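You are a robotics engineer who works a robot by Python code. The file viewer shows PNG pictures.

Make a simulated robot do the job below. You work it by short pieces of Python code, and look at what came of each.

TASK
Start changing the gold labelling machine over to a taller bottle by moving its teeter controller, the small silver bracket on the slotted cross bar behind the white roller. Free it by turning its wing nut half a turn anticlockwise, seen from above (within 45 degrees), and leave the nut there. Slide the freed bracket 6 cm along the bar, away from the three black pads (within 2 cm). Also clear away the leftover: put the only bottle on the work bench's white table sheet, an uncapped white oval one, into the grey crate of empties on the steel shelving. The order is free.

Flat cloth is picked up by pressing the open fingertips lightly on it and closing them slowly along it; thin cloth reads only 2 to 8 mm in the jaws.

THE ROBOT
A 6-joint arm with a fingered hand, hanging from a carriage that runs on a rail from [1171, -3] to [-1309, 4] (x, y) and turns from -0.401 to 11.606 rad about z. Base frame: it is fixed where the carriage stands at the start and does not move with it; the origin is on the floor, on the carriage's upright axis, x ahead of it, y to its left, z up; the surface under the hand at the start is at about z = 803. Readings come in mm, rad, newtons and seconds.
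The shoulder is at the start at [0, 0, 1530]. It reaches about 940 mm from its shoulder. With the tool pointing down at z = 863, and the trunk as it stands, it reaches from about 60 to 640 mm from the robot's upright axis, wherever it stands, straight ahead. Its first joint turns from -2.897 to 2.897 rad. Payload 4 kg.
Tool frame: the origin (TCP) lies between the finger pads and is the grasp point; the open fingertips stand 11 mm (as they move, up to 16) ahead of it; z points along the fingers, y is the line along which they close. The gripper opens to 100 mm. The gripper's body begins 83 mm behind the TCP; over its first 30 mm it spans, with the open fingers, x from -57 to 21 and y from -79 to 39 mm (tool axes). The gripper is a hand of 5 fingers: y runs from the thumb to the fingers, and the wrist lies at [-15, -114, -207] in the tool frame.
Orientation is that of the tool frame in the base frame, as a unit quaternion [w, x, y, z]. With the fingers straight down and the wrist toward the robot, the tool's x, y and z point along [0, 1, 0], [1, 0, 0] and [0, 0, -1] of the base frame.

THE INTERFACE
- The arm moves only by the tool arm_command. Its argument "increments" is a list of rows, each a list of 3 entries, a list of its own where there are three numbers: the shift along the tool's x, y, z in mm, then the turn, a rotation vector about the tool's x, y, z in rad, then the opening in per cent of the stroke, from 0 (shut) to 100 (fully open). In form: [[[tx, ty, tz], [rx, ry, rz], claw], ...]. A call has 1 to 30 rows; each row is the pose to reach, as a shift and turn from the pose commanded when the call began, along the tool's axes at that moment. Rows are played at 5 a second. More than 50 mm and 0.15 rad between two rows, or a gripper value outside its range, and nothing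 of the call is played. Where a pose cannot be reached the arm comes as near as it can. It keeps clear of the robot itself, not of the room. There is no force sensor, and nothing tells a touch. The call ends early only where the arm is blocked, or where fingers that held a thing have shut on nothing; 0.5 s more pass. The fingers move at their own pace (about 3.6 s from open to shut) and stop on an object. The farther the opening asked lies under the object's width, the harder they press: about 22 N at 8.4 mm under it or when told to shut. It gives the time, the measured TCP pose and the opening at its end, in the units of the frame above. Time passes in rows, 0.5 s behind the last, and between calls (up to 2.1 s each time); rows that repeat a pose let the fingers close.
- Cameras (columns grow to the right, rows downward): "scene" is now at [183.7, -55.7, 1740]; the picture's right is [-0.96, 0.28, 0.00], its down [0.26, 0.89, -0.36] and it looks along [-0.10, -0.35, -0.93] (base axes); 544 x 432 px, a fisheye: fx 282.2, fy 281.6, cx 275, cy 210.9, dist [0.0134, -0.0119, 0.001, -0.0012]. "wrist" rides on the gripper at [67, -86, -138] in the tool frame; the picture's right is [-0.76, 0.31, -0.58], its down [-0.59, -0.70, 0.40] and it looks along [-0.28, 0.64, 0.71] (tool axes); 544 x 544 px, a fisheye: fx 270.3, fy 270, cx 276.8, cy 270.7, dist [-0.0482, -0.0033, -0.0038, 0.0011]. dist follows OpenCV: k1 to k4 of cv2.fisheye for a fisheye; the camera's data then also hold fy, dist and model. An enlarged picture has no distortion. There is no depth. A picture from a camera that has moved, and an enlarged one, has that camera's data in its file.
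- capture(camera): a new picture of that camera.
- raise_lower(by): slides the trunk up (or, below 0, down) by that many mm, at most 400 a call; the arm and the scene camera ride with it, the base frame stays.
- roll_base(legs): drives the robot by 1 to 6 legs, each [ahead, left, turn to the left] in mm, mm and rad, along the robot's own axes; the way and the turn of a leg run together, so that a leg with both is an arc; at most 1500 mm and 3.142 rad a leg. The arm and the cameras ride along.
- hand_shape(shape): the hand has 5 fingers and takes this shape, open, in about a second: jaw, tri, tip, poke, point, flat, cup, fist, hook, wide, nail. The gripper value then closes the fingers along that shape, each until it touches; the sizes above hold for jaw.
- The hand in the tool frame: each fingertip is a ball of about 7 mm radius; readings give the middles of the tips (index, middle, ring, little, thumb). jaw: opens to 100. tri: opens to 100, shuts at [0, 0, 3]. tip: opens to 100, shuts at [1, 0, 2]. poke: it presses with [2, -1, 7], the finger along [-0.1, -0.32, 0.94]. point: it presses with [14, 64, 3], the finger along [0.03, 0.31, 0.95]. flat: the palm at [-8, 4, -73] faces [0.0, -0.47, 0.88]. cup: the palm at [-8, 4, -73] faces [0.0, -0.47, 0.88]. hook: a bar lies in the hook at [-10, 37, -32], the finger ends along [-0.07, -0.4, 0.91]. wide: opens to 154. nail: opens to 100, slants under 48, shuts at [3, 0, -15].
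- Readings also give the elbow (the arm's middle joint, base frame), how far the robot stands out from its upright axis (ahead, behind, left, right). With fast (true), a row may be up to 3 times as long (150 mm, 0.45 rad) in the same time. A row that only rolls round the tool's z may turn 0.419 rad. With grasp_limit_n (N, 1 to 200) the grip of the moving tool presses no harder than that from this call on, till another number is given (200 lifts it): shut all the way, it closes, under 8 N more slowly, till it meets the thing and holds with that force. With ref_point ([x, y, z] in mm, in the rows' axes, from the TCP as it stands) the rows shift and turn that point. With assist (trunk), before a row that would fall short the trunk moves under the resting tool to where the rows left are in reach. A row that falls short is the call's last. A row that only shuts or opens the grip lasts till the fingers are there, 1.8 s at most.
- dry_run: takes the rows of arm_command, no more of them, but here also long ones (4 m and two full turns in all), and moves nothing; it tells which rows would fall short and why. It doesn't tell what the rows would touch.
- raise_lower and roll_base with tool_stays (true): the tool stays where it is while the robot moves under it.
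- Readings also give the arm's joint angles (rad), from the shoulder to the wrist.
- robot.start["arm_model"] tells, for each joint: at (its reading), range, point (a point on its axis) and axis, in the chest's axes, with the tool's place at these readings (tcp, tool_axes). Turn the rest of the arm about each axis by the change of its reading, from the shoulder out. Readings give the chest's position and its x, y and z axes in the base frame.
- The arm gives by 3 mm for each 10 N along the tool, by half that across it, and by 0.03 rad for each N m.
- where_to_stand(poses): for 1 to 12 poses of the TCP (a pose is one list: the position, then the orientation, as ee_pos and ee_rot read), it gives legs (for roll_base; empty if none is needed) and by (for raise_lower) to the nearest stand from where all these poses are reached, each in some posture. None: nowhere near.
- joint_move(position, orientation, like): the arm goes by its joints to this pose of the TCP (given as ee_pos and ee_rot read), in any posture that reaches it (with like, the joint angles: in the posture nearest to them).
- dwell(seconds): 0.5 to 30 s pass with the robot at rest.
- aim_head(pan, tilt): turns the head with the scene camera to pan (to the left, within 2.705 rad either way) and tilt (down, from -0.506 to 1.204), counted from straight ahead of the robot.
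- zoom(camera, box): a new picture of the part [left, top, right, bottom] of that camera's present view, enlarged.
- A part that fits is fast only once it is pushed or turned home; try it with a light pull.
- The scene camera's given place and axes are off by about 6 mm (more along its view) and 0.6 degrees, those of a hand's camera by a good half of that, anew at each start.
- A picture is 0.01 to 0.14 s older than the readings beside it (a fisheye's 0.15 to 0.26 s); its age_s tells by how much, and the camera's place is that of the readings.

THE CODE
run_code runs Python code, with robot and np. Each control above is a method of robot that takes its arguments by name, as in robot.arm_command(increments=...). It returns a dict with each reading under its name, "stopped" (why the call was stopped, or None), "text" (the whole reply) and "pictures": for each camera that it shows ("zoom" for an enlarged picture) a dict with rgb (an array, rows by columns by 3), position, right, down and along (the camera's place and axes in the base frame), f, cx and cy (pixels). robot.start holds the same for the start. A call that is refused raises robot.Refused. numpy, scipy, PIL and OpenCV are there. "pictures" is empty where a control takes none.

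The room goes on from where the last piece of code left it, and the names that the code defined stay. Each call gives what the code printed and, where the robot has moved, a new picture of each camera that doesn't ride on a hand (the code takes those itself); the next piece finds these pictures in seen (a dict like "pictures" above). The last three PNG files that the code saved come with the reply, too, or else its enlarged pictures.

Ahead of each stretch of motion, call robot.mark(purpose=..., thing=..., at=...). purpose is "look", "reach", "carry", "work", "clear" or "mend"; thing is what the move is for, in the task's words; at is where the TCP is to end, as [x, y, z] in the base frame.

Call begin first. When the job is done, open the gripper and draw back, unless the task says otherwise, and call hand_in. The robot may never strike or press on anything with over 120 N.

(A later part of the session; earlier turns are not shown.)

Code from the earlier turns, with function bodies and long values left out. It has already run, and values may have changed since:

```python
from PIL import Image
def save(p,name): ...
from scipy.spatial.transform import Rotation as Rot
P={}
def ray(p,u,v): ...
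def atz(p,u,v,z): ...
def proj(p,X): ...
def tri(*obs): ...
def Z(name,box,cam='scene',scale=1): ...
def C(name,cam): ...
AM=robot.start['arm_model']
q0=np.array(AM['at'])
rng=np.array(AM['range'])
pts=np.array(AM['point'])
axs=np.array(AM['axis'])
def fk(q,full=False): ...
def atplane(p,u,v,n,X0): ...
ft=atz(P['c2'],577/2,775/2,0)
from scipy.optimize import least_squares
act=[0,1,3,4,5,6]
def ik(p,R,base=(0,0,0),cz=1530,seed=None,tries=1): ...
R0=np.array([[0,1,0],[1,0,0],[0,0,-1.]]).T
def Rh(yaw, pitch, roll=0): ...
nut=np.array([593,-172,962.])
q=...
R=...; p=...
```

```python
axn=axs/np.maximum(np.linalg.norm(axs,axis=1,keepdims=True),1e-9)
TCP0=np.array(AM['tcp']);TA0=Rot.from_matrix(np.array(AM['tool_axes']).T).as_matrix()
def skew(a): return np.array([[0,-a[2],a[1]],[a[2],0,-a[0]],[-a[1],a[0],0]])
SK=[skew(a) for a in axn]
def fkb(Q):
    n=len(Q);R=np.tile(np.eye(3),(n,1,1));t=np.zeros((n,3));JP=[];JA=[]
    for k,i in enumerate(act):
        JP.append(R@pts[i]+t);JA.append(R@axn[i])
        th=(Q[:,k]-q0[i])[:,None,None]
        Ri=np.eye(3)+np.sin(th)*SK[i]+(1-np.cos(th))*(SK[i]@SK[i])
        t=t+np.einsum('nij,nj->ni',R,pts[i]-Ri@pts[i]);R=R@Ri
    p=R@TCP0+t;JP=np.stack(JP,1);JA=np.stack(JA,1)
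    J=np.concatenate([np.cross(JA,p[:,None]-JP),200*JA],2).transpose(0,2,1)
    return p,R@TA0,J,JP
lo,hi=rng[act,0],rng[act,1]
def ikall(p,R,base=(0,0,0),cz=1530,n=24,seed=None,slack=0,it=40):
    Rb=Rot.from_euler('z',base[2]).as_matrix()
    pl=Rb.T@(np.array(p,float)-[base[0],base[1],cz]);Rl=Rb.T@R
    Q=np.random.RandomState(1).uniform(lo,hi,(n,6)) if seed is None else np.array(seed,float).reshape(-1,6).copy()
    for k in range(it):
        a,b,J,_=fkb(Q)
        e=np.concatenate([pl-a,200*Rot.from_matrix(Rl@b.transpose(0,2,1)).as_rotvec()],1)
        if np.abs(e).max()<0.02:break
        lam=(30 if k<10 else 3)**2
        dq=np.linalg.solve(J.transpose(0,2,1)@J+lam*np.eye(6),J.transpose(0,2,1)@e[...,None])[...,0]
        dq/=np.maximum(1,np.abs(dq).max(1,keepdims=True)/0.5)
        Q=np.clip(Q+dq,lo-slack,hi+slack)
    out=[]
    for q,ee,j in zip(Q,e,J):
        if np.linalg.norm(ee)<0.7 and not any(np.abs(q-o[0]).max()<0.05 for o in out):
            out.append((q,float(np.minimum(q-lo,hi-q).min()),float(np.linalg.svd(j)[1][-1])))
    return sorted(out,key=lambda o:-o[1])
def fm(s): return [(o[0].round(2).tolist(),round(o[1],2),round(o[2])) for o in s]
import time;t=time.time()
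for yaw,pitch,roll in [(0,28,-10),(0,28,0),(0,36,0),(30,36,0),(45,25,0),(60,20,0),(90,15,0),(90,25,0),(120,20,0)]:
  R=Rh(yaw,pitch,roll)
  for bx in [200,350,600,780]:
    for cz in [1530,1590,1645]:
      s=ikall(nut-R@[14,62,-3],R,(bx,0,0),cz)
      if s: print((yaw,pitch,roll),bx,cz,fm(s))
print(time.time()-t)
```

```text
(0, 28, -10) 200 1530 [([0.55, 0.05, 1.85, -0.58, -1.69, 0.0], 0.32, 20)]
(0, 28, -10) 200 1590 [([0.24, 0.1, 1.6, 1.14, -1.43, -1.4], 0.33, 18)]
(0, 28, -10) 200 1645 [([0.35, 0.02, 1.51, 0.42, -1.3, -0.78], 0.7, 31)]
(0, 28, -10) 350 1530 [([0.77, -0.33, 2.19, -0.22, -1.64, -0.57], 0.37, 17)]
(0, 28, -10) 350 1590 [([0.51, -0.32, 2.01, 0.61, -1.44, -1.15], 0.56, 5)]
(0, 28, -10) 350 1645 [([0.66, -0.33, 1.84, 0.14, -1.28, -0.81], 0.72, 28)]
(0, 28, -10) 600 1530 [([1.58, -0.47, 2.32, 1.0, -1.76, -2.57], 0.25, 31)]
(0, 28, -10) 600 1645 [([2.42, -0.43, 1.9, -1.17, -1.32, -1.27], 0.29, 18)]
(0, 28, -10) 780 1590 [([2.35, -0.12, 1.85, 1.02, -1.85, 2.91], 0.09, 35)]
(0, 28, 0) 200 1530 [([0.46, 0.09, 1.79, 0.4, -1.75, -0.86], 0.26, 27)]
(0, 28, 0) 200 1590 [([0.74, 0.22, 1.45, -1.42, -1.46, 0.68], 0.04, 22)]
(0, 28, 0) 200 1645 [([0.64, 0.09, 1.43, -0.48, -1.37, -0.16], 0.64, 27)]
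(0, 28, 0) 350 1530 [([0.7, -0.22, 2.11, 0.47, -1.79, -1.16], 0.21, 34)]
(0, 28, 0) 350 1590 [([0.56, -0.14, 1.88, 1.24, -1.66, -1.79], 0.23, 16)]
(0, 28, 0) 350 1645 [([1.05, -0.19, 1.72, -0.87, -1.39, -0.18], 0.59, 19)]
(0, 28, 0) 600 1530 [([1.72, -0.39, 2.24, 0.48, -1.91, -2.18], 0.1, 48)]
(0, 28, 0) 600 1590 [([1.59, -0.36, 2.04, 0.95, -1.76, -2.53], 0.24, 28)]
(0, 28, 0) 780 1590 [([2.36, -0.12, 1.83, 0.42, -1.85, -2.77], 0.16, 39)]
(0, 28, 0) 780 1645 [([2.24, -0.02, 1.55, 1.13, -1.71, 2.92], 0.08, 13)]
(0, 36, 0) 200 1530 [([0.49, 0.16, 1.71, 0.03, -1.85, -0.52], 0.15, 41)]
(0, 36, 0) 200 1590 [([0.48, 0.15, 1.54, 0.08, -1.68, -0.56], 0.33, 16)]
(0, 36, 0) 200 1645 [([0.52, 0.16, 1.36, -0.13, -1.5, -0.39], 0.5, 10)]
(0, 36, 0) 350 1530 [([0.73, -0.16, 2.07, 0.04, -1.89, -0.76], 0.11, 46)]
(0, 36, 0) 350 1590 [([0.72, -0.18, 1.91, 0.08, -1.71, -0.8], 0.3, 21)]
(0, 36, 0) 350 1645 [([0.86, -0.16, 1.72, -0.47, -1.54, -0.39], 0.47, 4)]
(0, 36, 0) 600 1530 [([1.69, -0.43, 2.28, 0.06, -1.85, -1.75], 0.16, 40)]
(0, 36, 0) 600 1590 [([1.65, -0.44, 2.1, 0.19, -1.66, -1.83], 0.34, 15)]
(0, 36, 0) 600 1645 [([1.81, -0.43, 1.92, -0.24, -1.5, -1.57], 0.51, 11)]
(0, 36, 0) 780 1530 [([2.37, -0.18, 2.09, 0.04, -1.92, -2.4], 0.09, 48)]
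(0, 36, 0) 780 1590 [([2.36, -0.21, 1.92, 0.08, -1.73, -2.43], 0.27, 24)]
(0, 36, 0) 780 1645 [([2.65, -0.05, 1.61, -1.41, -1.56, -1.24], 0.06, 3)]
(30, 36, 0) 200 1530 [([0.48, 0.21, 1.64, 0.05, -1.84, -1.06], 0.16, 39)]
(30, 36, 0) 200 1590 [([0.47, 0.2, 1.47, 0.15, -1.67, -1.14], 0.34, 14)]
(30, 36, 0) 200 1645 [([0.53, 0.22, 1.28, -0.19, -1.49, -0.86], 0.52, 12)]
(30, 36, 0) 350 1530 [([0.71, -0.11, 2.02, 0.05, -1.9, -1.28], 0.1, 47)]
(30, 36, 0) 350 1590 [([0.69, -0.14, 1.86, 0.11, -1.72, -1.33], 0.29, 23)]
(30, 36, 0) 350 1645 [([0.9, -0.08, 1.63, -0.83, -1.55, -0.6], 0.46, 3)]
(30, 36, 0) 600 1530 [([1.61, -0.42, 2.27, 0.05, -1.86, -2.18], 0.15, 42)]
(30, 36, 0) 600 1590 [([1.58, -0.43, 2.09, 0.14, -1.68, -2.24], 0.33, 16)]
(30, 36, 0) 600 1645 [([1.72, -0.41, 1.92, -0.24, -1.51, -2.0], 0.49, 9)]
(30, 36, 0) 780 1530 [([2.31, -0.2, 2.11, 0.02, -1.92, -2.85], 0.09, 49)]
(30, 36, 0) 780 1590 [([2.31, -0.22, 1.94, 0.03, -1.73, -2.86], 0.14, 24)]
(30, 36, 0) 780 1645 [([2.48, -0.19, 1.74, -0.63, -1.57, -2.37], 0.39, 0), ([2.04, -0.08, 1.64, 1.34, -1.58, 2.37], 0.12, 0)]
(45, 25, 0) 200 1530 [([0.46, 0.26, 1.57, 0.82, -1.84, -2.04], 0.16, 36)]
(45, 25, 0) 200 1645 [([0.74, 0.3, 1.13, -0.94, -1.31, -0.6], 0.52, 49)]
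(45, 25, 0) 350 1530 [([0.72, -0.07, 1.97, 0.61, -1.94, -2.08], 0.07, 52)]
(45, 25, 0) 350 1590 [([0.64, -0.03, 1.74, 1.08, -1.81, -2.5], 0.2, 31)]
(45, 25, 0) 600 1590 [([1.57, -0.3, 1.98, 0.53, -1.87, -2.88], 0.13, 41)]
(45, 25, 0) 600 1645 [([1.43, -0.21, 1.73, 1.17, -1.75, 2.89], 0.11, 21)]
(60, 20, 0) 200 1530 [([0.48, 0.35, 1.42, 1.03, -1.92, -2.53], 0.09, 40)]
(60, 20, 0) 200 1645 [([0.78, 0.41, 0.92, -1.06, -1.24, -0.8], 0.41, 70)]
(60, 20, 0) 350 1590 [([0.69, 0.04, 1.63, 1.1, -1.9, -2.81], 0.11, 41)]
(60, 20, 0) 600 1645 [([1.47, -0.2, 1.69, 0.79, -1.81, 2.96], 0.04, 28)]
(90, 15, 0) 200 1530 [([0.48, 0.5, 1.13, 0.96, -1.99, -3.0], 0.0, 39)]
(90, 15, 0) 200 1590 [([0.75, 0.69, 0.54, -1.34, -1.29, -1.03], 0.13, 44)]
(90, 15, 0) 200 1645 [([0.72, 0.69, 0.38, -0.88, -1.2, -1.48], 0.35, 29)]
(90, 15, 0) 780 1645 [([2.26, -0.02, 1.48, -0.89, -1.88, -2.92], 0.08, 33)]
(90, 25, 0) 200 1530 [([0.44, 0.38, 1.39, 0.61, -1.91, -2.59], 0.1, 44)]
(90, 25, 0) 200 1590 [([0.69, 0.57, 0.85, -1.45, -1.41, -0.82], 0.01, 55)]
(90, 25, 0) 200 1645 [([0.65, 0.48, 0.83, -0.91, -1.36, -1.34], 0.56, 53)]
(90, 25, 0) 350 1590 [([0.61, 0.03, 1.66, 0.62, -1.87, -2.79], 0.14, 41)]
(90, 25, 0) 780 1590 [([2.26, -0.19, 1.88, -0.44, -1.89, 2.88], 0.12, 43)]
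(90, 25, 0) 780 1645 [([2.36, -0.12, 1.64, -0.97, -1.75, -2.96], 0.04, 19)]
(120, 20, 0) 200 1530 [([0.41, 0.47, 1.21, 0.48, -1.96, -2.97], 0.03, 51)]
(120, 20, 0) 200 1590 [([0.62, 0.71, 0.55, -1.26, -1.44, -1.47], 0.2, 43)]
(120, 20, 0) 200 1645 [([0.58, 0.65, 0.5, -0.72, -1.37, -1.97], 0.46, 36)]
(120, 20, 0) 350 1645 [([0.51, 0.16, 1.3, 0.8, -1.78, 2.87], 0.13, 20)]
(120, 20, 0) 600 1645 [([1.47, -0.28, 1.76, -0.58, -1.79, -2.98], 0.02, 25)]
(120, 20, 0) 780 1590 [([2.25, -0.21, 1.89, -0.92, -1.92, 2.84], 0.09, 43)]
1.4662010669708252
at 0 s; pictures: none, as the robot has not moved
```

```python
for bx in [130,180,230]:
 for yaw,pitch,roll in [(30,15,0),(45,20,0),(60,22,0),(75,22,0),(75,27,0)]:
  for lean in [0,8]:
   R=Rot.from_euler('y',-lean,degrees=True).as_matrix()@Rh(yaw,pitch,roll)
   o=[]
   for d in [[0,0,0],[50,12,5],[-25,-15,70]]:
      s=ikall(nut+d-R@[14,62,-3],R,(bx,0,0),1640)
      o.append(fm(s)[:1])
   print(bx,(yaw,pitch,lean),*o)
```

```text
130 (30, 15, 0) [([0.73, 0.36, 1.0, -0.85, -1.08, -0.44], 0.62, 77)] [([0.63, 0.46, 0.85, -0.72, -1.03, -0.47], 0.74, 69)] [([0.83, 0.38, 1.2, -1.38, -1.19, 0.03], 0.08, 69)]
130 (30, 15, 8) [([0.78, 0.28, 1.06, -0.87, -0.94, -0.5], 0.6, 81)] [([0.67, 0.38, 0.93, -0.76, -0.9, -0.51], 0.71, 76)] [([0.89, 0.28, 1.3, -1.3, -1.06, -0.12], 0.16, 74)]
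130 (45, 20, 0) [([0.68, 0.48, 0.84, -0.81, -1.16, -0.69], 0.65, 69)] [([0.58, 0.61, 0.62, -0.65, -1.08, -0.76], 0.58, 47)] [([0.78, 0.5, 1.02, -1.42, -1.27, -0.15], 0.05, 69)]
130 (45, 20, 8) [([0.73, 0.38, 0.96, -0.87, -1.05, -0.71], 0.6, 77)] [([0.63, 0.5, 0.79, -0.74, -1.0, -0.75], 0.73, 65)] [([0.83, 0.4, 1.17, -1.38, -1.16, -0.25], 0.09, 73)]
130 (60, 22, 0) [([0.64, 0.58, 0.67, -0.75, -1.18, -0.98], 0.64, 52)] [([0.54, 0.8, 0.26, -0.51, -1.01, -1.15], 0.22, 11)] [([0.74, 0.59, 0.87, -1.38, -1.31, -0.42], 0.09, 62)]
130 (60, 22, 8) [([0.69, 0.47, 0.84, -0.85, -1.1, -0.95], 0.62, 70)] [([0.59, 0.6, 0.63, -0.7, -1.03, -1.02], 0.6, 49)] [([0.79, 0.48, 1.05, -1.4, -1.21, -0.46], 0.07, 74)]
130 (75, 22, 0) [([0.6, 0.7, 0.45, -0.65, -1.16, -1.31], 0.42, 31)] [] [([0.71, 0.67, 0.72, -1.31, -1.33, -0.73], 0.16, 54)]
130 (75, 22, 8) [([0.66, 0.55, 0.7, -0.82, -1.12, -1.21], 0.64, 57)] [([0.56, 0.74, 0.39, -0.62, -0.99, -1.34], 0.35, 24)] [([0.76, 0.56, 0.92, -1.4, -1.24, -0.7], 0.07, 70)]
130 (75, 27, 0) [([0.55, 0.61, 0.65, -0.58, -1.26, -1.31], 0.62, 48)] [] [([0.67, 0.63, 0.83, -1.31, -1.4, -0.68], 0.16, 54)]
130 (75, 27, 8) [([0.61, 0.48, 0.86, -0.73, -1.2, -1.23], 0.74, 65)] [([0.52, 0.63, 0.62, -0.56, -1.11, -1.32], 0.58, 47)] [([0.71, 0.52, 1.03, -1.38, -1.32, -0.66], 0.09, 61)]
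180 (30, 15, 0) [([0.83, 0.25, 1.16, -1.0, -1.12, -0.38], 0.46, 70)] [([0.71, 0.33, 1.05, -0.88, -1.09, -0.39], 0.59, 74)] []
180 (30, 15, 8) [([0.89, 0.18, 1.2, -1.0, -0.98, -0.47], 0.47, 78)] [([0.76, 0.26, 1.12, -0.89, -0.96, -0.46], 0.58, 80)] []
180 (45, 20, 0) [([0.77, 0.36, 1.03, -1.01, -1.22, -0.57], 0.46, 67)] [([0.66, 0.45, 0.89, -0.86, -1.18, -0.62], 0.6, 74)] []
180 (45, 20, 8) [([0.83, 0.27, 1.12, -1.02, -1.1, -0.64], 0.44, 73)] [([0.71, 0.36, 1.01, -0.9, -1.07, -0.65], 0.57, 77)] []
180 (60, 22, 0) [([0.72, 0.44, 0.9, -0.98, -1.26, -0.82], 0.49, 66)] [([0.62, 0.55, 0.74, -0.81, -1.21, -0.9], 0.66, 58)] []
180 (60, 22, 8) [([0.78, 0.35, 1.03, -1.03, -1.16, -0.85], 0.44, 72)] [([0.68, 0.44, 0.9, -0.89, -1.12, -0.89], 0.58, 75)] []
180 (75, 22, 0) [([0.69, 0.52, 0.76, -0.94, -1.28, -1.09], 0.53, 59)] [([0.59, 0.66, 0.54, -0.73, -1.2, -1.21], 0.51, 40)] []
180 (75, 22, 8) [([0.75, 0.42, 0.92, -1.03, -1.19, -1.08], 0.43, 75)] [([0.65, 0.53, 0.77, -0.88, -1.14, -1.14], 0.59, 63)] []
180 (75, 27, 0) [([0.64, 0.46, 0.9, -0.84, -1.35, -1.12], 0.63, 49)] [([0.54, 0.58, 0.71, -0.64, -1.29, -1.23], 0.68, 52)] [([0.42, 0.42, 1.2, 1.14, -1.76, -2.87], 0.13, 9)]
180 (75, 27, 8) [([0.7, 0.36, 1.05, -0.93, -1.26, -1.1], 0.54, 56)] [([0.59, 0.46, 0.91, -0.77, -1.22, -1.17], 0.69, 62)] []
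230 (30, 15, 0) [([0.94, 0.16, 1.28, -1.15, -1.15, -0.33], 0.31, 63)] [([0.81, 0.23, 1.21, -1.04, -1.13, -0.32], 0.43, 67)] []
230 (30, 15, 8) [([1.01, 0.1, 1.31, -1.14, -1.01, -0.46], 0.33, 73)] [([0.87, 0.16, 1.25, -1.02, -0.99, -0.43], 0.45, 76)] []
230 (45, 20, 0) [([0.87, 0.26, 1.16, -1.19, -1.25, -0.48], 0.27, 59)] [([0.75, 0.34, 1.07, -1.06, -1.23, -0.5], 0.41, 65)] [([0.57, 0.25, 1.45, 1.39, -1.87, -2.72], 0.08, 29)]
230 (45, 20, 8) [([0.94, 0.18, 1.24, -1.18, -1.13, -0.59], 0.29, 67)] [([0.81, 0.25, 1.17, -1.05, -1.11, -0.58], 0.41, 70)] []
230 (60, 22, 0) [([0.82, 0.34, 1.05, -1.2, -1.3, -0.69], 0.26, 59)] [([0.71, 0.42, 0.94, -1.04, -1.27, -0.74], 0.42, 65)] [([0.55, 0.26, 1.43, 1.14, -1.86, -2.72], 0.15, 31)]
230 (60, 22, 8) [([0.88, 0.25, 1.17, -1.2, -1.19, -0.77], 0.26, 64)] [([0.77, 0.33, 1.08, -1.07, -1.17, -0.78], 0.39, 70)] []
230 (75, 22, 0) [([0.78, 0.42, 0.93, -1.19, -1.33, -0.92], 0.27, 61)] [([0.68, 0.5, 0.81, -1.01, -1.29, -1.0], 0.45, 62)] [([0.53, 0.29, 1.38, 0.99, -1.87, -2.82], 0.13, 34)]
230 (75, 22, 8) [([0.84, 0.32, 1.07, -1.23, -1.23, -0.97], 0.23, 66)] [([0.73, 0.4, 0.97, -1.09, -1.2, -1.0], 0.38, 72)] []
230 (75, 27, 0) [([0.73, 0.36, 1.06, -1.11, -1.4, -0.94], 0.36, 44)] [([0.63, 0.45, 0.94, -0.92, -1.37, -1.03], 0.55, 48)] [([0.51, 0.23, 1.48, 0.75, -1.82, -2.55], 0.19, 32)]
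230 (75, 27, 8) [([0.79, 0.26, 1.2, -1.13, -1.29, -0.99], 0.33, 49)] [([0.68, 0.34, 1.09, -0.98, -1.27, -1.03], 0.48, 54)] []
at 0 s; pictures: none, as the robot has not moved
```

```python
S=robot.start
def Rq(q): return Rot.from_quat([q[1],q[2],q[3],q[0]]).as_matrix()
def qR(R): x=Rot.from_matrix(R).as_quat();return [float(x[3]),float(x[0]),float(x[1]),float(x[2])]
def pose(s=None):
    s=s or S;return np.array(s['ee_pos'],float),Rq(s['ee_rot'])
def up(r,show=True):
    global S;S=r
    if show:
        for k in ['stopped','time','ee_pos','ee_rot','finger_gap','fingertips','joint angles','robot x, y, heading','chest position']: print(k,np.array(r.get(k)).tolist())
    return r
def rows(poses,g,ref=None):
    p0,R_0=ref or pose();out=[]
    gs=g if np.ndim(g) else [g]*len(poses)
    for (p,R),gg in zip(poses,gs):
        out.append([(R_0.T@(np.array(p)-p0)).tolist(),Rot.from_matrix(R_0.T@R).as_rotvec().tolist(),float(gg)])
    return out
def qnow(): return np.array(S['joint angles'])[act]
def basenow(): return S['robot x, y, heading'],S['chest position'][2]
def fkw(Q,base,cz):
    p,R,J,JP=fkb(np.array(Q).reshape(-1,6));Rb=Rot.from_euler('z',base[2]).as_matrix();o=np.array([base[0],base[1],cz])
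    return [(Rb@a+o,Rb@b) for a,b in zip(p,R)],JP@Rb.T+o
def ease(n): t=np.arange(1,n+1)/n;return (1-np.cos(np.pi*t))/2
def steps(poses):
    pp=[pose()]+list(poses)
    return max(np.linalg.norm(b[0]-a[0]) for a,b in zip(pp,pp[1:])),max(Rot.from_matrix(a[1].T@b[1]).magnitude() for a,b in zip(pp,pp[1:]))
def track(poses,base=None,cz=None,q=None,every=1):
    if base is None: base,cz=basenow()
    q=qnow() if q is None else q
    for i,(p,R) in enumerate(poses):
        s=ikall(p,R,base,cz,seed=q)
        if s:q=s[0][0]
        if not s or i%every==0 or i==len(poses)-1: print(i,np.round(p),fm(s))
    return q
Z('jaw0',[215,215,375,435],'wrist')
robot.mark(purpose='reach',thing='wing nut of the teeter controller',at=[552,-243,1045])
up(robot.raise_lower(by=113))
up(robot.hand_shape(shape='point'))
C('w1','wrist');C('s1','scene')
u=proj(P['s1'],pose()[0]+[10,0,40]);Z('h1',[u[0]-40,u[1]-40,u[0]+40,u[1]+40])
Rw=Rot.from_euler('y',-3,degrees=True).as_matrix()@Rh(60,22)
tipT=np.array(S['fingertips'][0])
ph=nut+[-25,-15,68]-Rw@tipT
s=ikall(ph,Rw,(140,0,0),S['chest position'][2]);print(ph,fm(s))
```

```text
stopped None
time 1.9
ee_pos [296.4, -395.0, 1094.3]
ee_rot [0.0, 0.707, 0.707, 0.0]
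finger_gap 100.0
fingertips [[6.7, 55.7, 0.5], [-10.8, 56.4, 3.4], [-27.2, 56.2, 0.4], [-42.7, 53.0, -21.1], [-0.2, -58.7, 3.4]]
joint angles [1.326, 0.398, 0.0, 1.258, -1.442, -0.942, 0.143]
robot x, y, heading [-0.7, -1.1, -0.0]
chest position [-1.5, 1.0, 1643.7]
stopped None
time 3.5
ee_pos [296.4, -394.5, 1094.8]
ee_rot [0.0, 0.707, 0.707, 0.0]
finger_gap 0.1
fingertips [[13.3, 64.1, -4.4], [-10.6, -18.6, -36.9], [-24.0, -19.9, -43.1], [-35.0, -17.8, -45.8], [19.2, 31.7, -24.7]]
joint angles [1.326, 0.4, 0.0, 1.26, -1.442, -0.942, 0.145]
robot x, y, heading [-0.7, -1.1, -0.0]
chest position [-1.5, 1.0, 1643.7]
[ 547.961 -246.547 1048.91 ] [([0.78, 0.52, 0.97, -1.41, -1.28, -0.43], 0.06, 68)]
at 4 s; pictures: scene, w1.png, s1.png, h1.png
```

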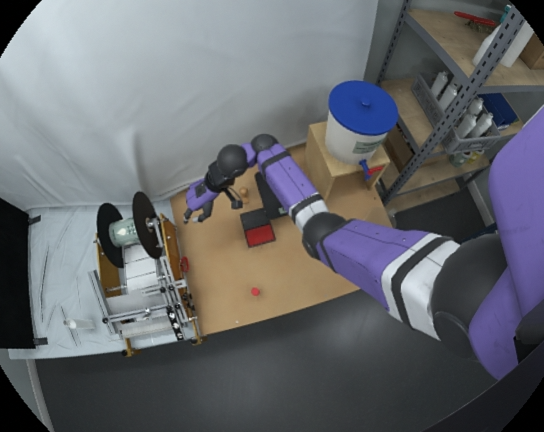

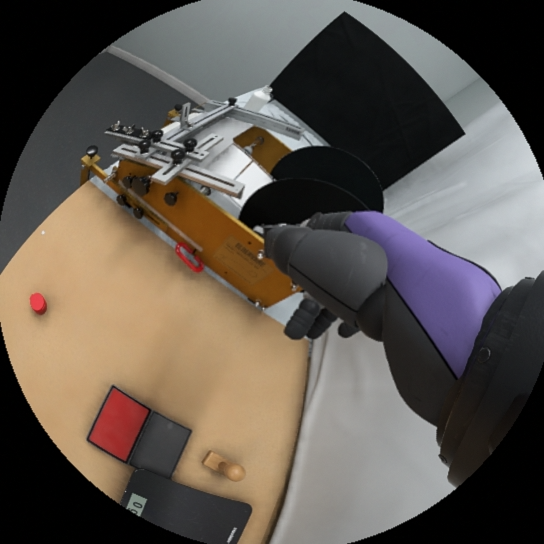

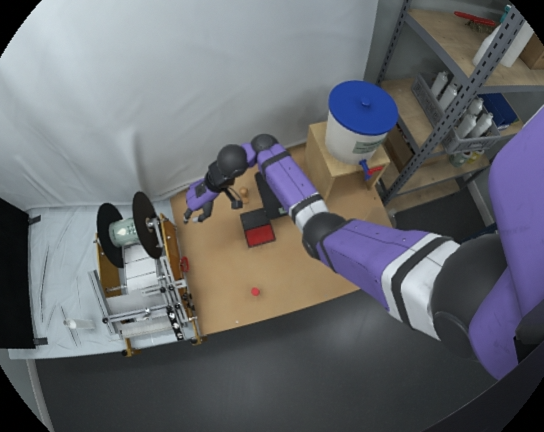

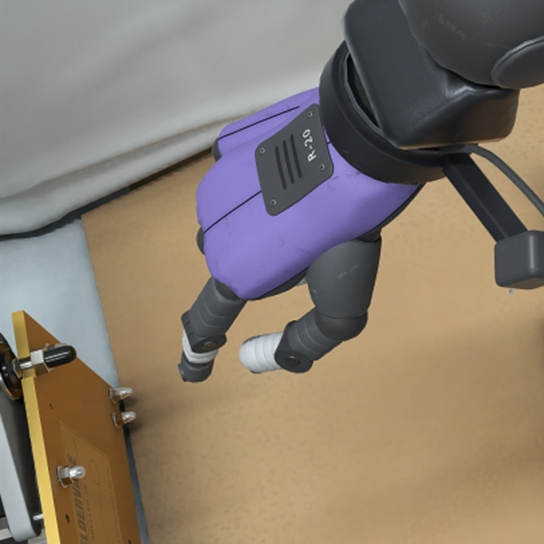

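```python
ST={'0':robot.start,'1':S}
Z('h2',[230,190,330,290],'wrist',scale=2)
u=proj(P['w1'],nut+[0,10,8]);Z('n1w',[u[0]-22,u[1]-22,u[0]+22,u[1]+22],'wrist',scale=2)
Z('c3',[405,60,525,180],scale=2)
p,R=pose();print([2*proj(P['h2'],p+R@t) for t in np.array(S['fingertips'])])
```

```text
[array([672.608, 599.513]), array([ 989.079, 1661.7  ]), array([1267.797, 1799.921]), array([1466.164, 1862.099]), array([664.087, 722.925])]
at 4 s; pictures: h2.png, n1w.png, c3.png
```

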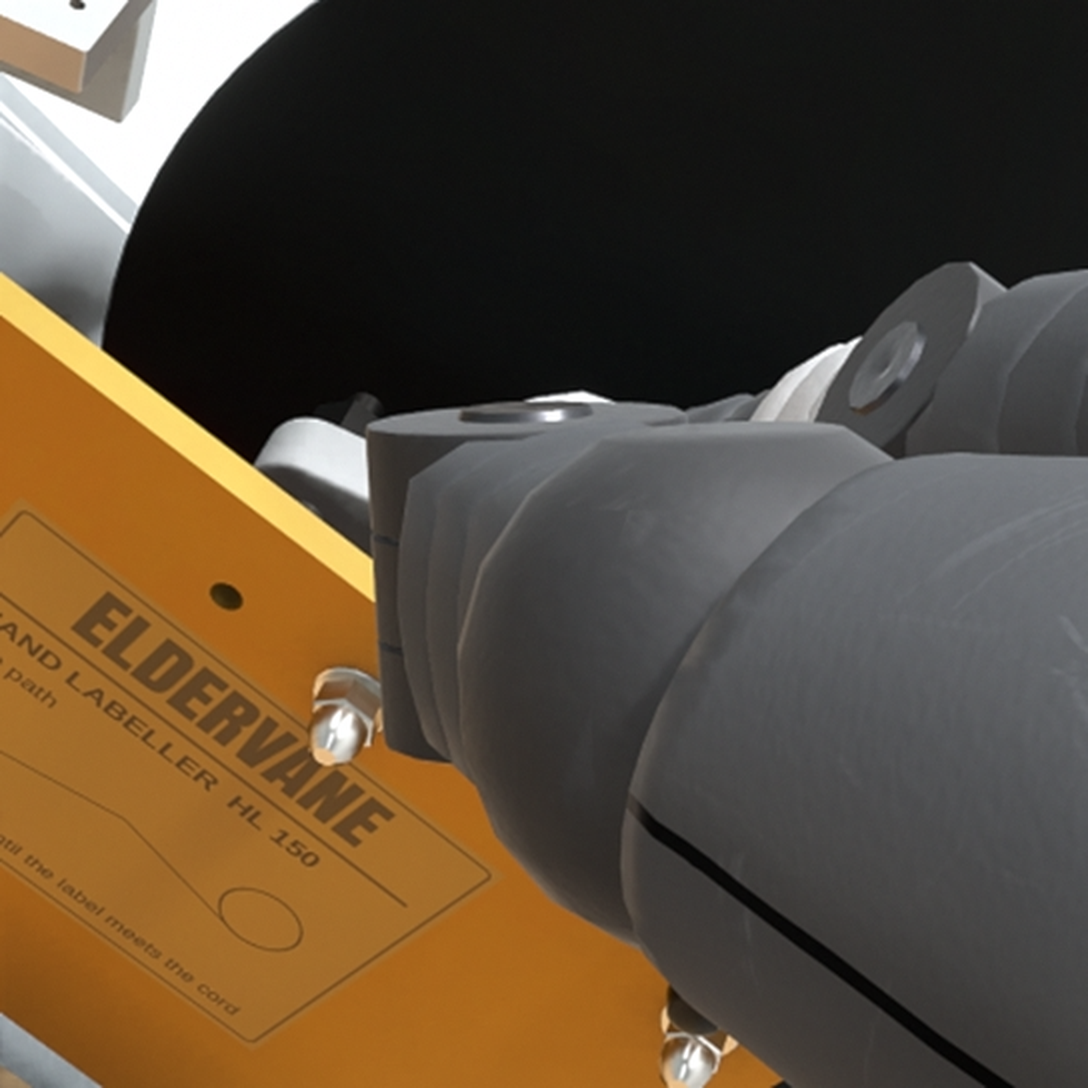

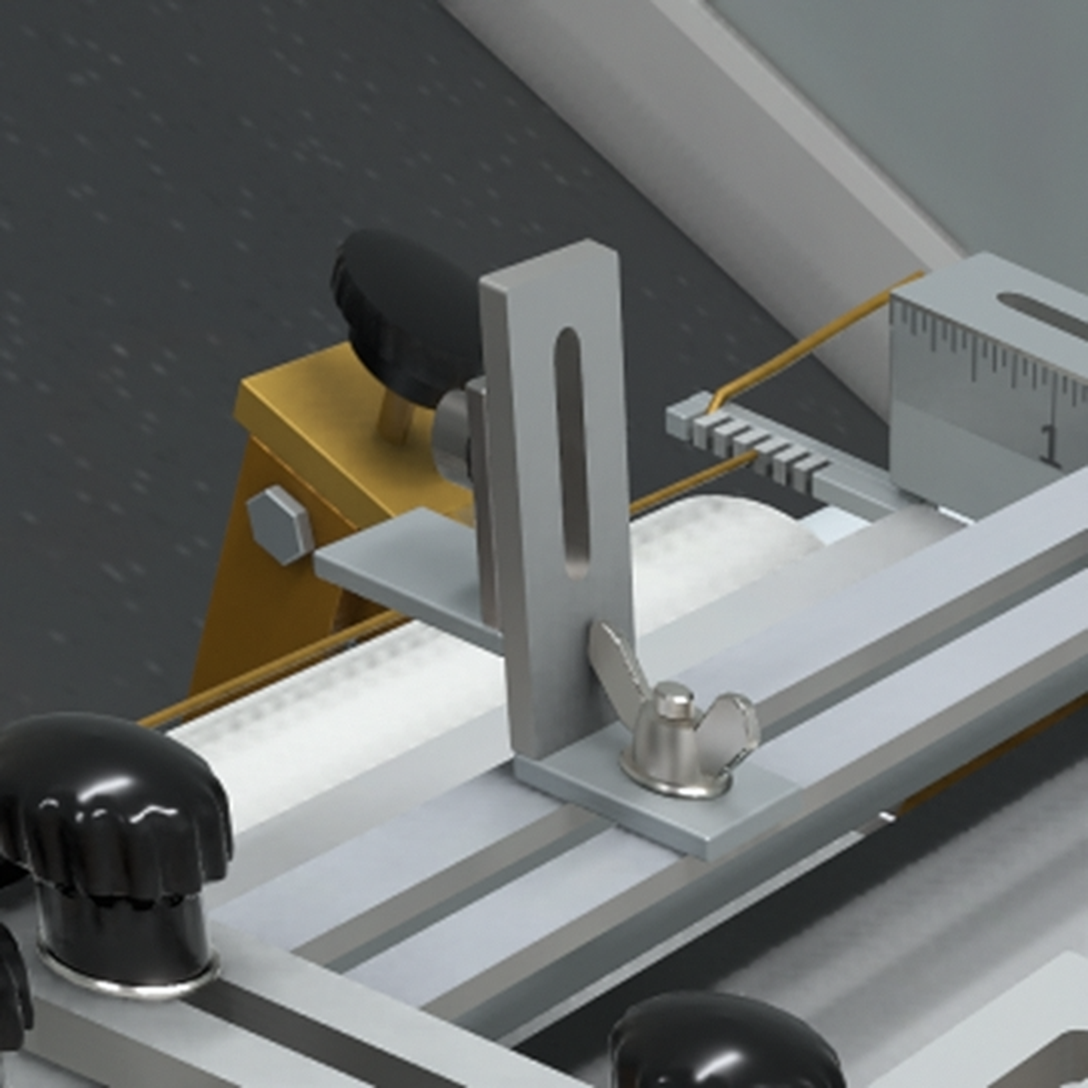

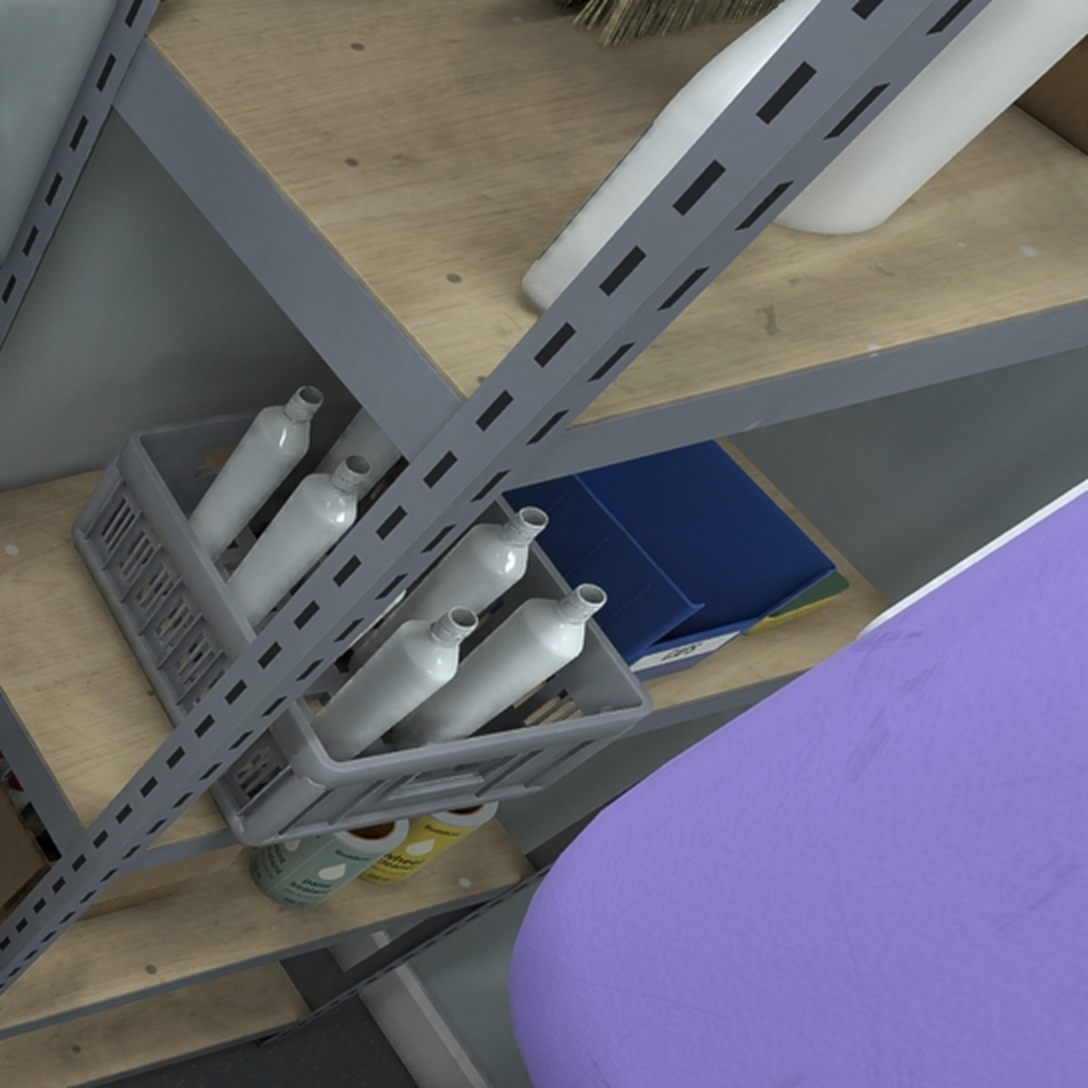

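```python
u=proj(P['s1'],nut);Z('n1s',[u[0]-20,u[1]-17,u[0]+20,u[1]+23],scale=2)
qh=s[0][0];qa=qnow();b,cz=basenow()
Qs=qa+ease(11)[:,None]*(qh-qa)
ps,JP=fkw(Qs,b,cz)
ref=fkw(qa,b,cz)[0][0]
print([ (p+R@tipT).round().tolist() for p,R in ps],steps(ps))
rw=rows(ps,100,ref)
d=robot.dry_run(increments=rw);print(d['text'])
```

```text
[[362.0, -379.0, 1098.0], [370.0, -368.0, 1092.0], [381.0, -350.0, 1084.0], [393.0, -326.0, 1074.0], [404.0, -299.0, 1064.0], [414.0, -271.0, 1053.0], [420.0, -244.0, 1045.0], [424.0, -221.0, 1038.0], [426.0, -203.0, 1034.0], [427.0, -192.0, 1031.0], [427.0, -188.0, 1030.0]] (np.float64(27.368120673788358), 0.15606211341172682)
every row is in reach
fingertips at the last pose, as now bent (base frame): [[427.0, -186.0, 1029.0], [413.0, -254.0, 1090.0], [425.0, -260.0, 1097.0], [436.0, -262.0, 1099.0], [411.0, -203.0, 1060.0]]
at 4 s; pictures: scene, n1s.png
```

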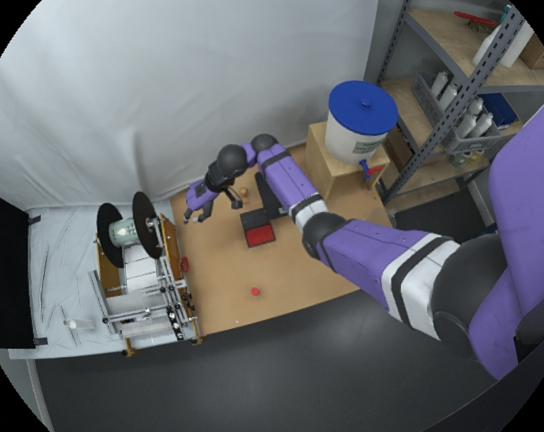

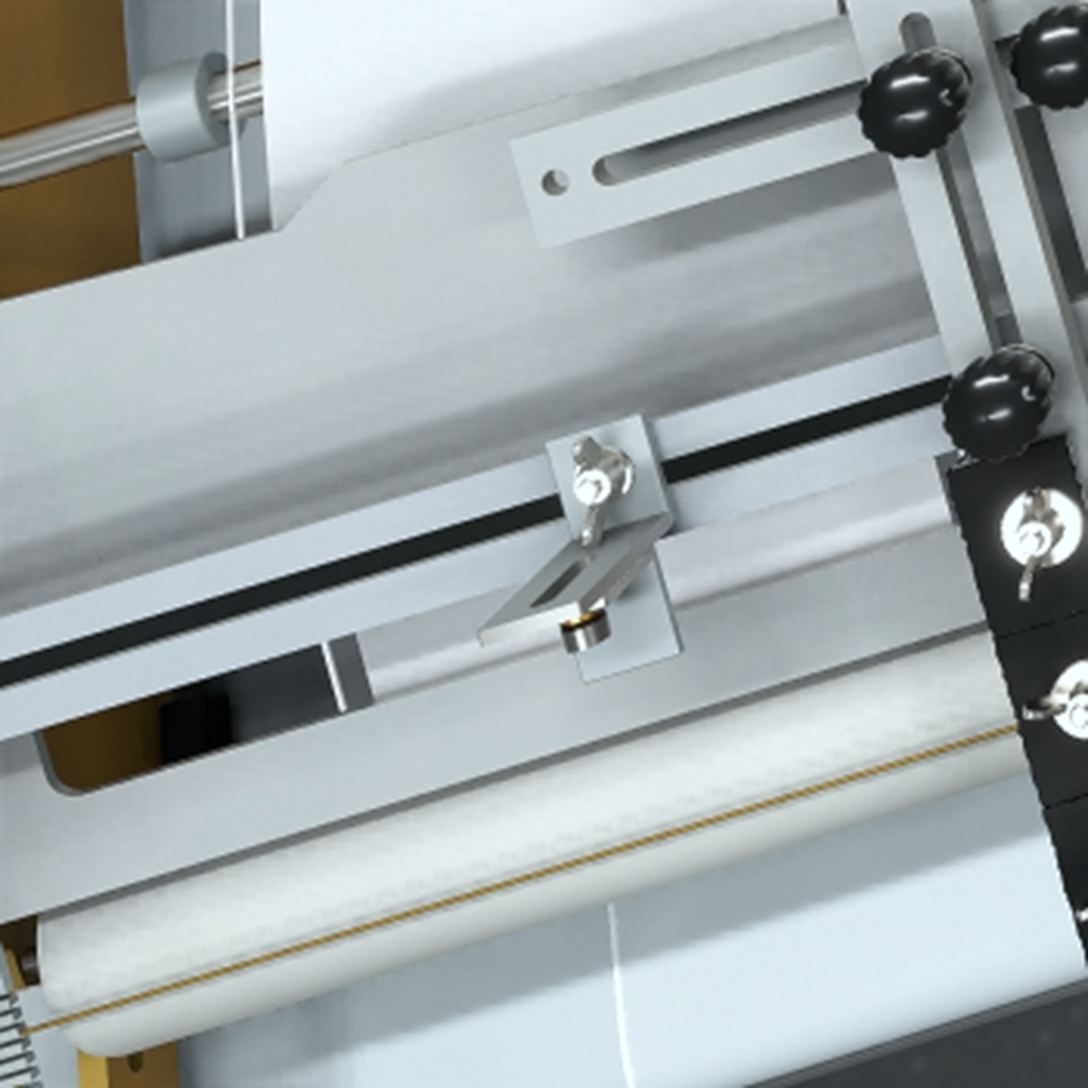

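```python
Qs=qa+ease(13)[:,None]*(qh-qa)
ps,JP=fkw(Qs,b,cz)
up(robot.arm_command(increments=rows(ps,100,ref)));ST['2']=S
def look(tag,X,hw=30,hs=20):
    C('w'+tag,'wrist');C('s'+tag,'scene');ST[tag]=S
    u=proj(P['w'+tag],X);Z('n'+tag+'w',[u[0]-hw,u[1]-hw,u[0]+hw,u[1]+hw],'wrist',scale=2)
    u=proj(P['s'+tag],X);Z('n'+tag+'s',[u[0]-hs,u[1]-hs,u[0]+hs,u[1]+hs],scale=2)
look('2',nut+[0,10,8],36,50)
```

```text
stopped None
time 6.5
ee_pos [407.7, -245.0, 1049.7]
ee_rot [-0.024, 0.259, 0.949, -0.178]
finger_gap 93.2
fingertips [[15.0, 61.6, -3.2], [-10.1, -18.6, -45.6], [-22.8, -22.1, -49.8], [-33.0, -18.4, -54.3], [18.2, 29.9, -25.1]]
joint angles [0.775, 0.518, 0.0, 0.977, -1.412, -1.276, -0.428]
robot x, y, heading [-0.7, -1.1, -0.0]
chest position [-1.5, 1.0, 1643.7]
at 7 s; pictures: scene, s2.png, n2w.png, n2s.png
```

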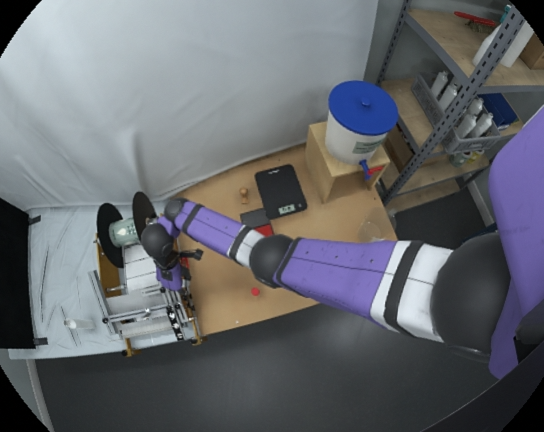

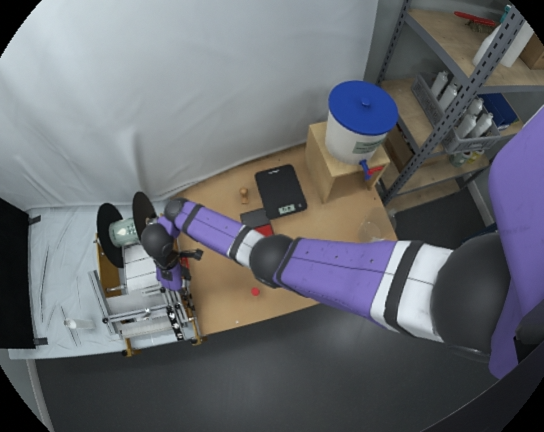

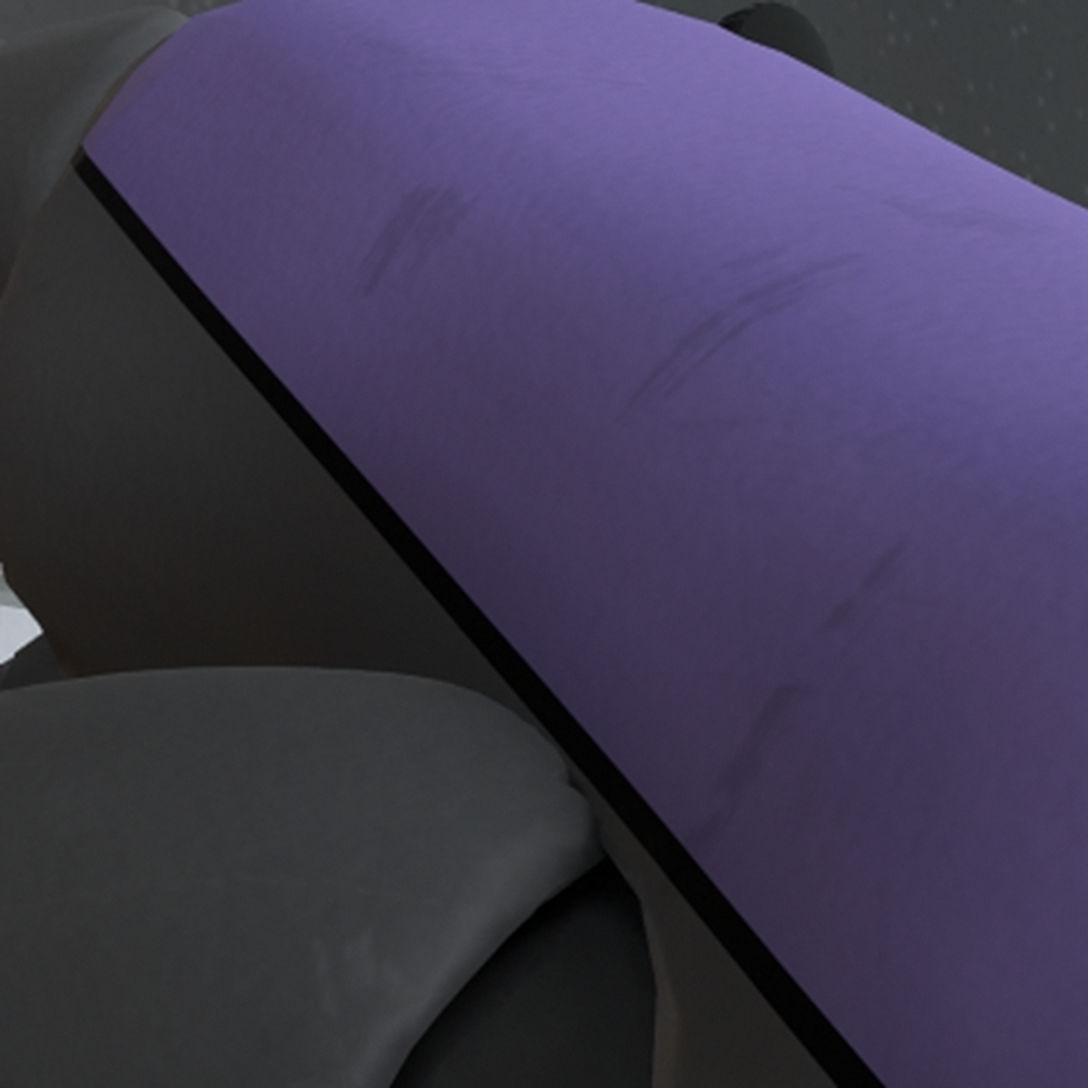

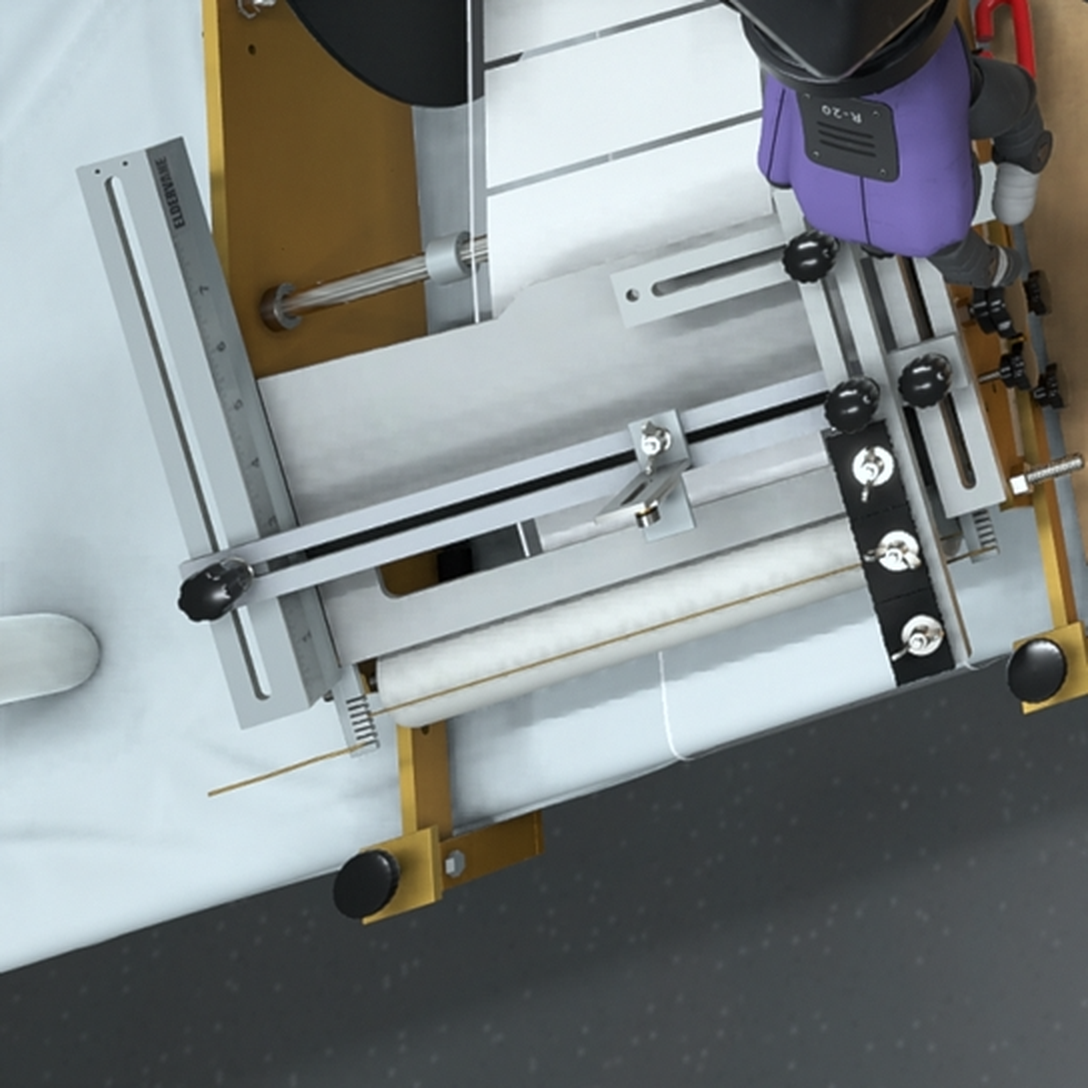

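```python
from PIL import ImageDraw
def tips(s=None):
    s=s or S;p,R=pose(s);return np.array(s['fingertips'])@R.T+p
def overlay(name,pts_=(),balls=(),scale=2,cam=None,out=None):
    p=cam or P[name];im=Image.fromarray(P[name]['rgb']);im=im.resize((im.width*scale,im.height*scale),Image.LANCZOS);d=ImageDraw.Draw(im)
    for X in pts_:
        u=(proj(p,X)+.5)*scale-.5;d.line([u[0]-6,u[1],u[0]+6,u[1]],fill='red');d.line([u[0],u[1]-6,u[0],u[1]+6],fill='red')
    for X,r in balls:
        v=np.array(X)-p['position'];v/=np.linalg.norm(v);a=np.cross(v,[0,1,0.]);a/=np.linalg.norm(a);c=np.cross(v,a)
        d.line([tuple((proj(p,X+r*(np.cos(t)*a+np.sin(t)*c))+.5)*scale-.5) for t in np.linspace(0,2*np.pi,40)],fill='lime')
    im.save((out or name+'_o')+'.png')
T=tips();u=proj(P['s2'],T[0]);Z('f2s',[u[0]-17,u[1]-20,u[0]+15,u[1]+12])
overlay('f2s',[T[0],T[4]],[(T[0],7),(T[4],7)])
Z('m2w',[170,90,430,350],'wrist',scale=2)
overlay('w2',[nut])
```

```text
at 7 s; pictures: f2s_o.png, m2w.png, w2_o.png
```

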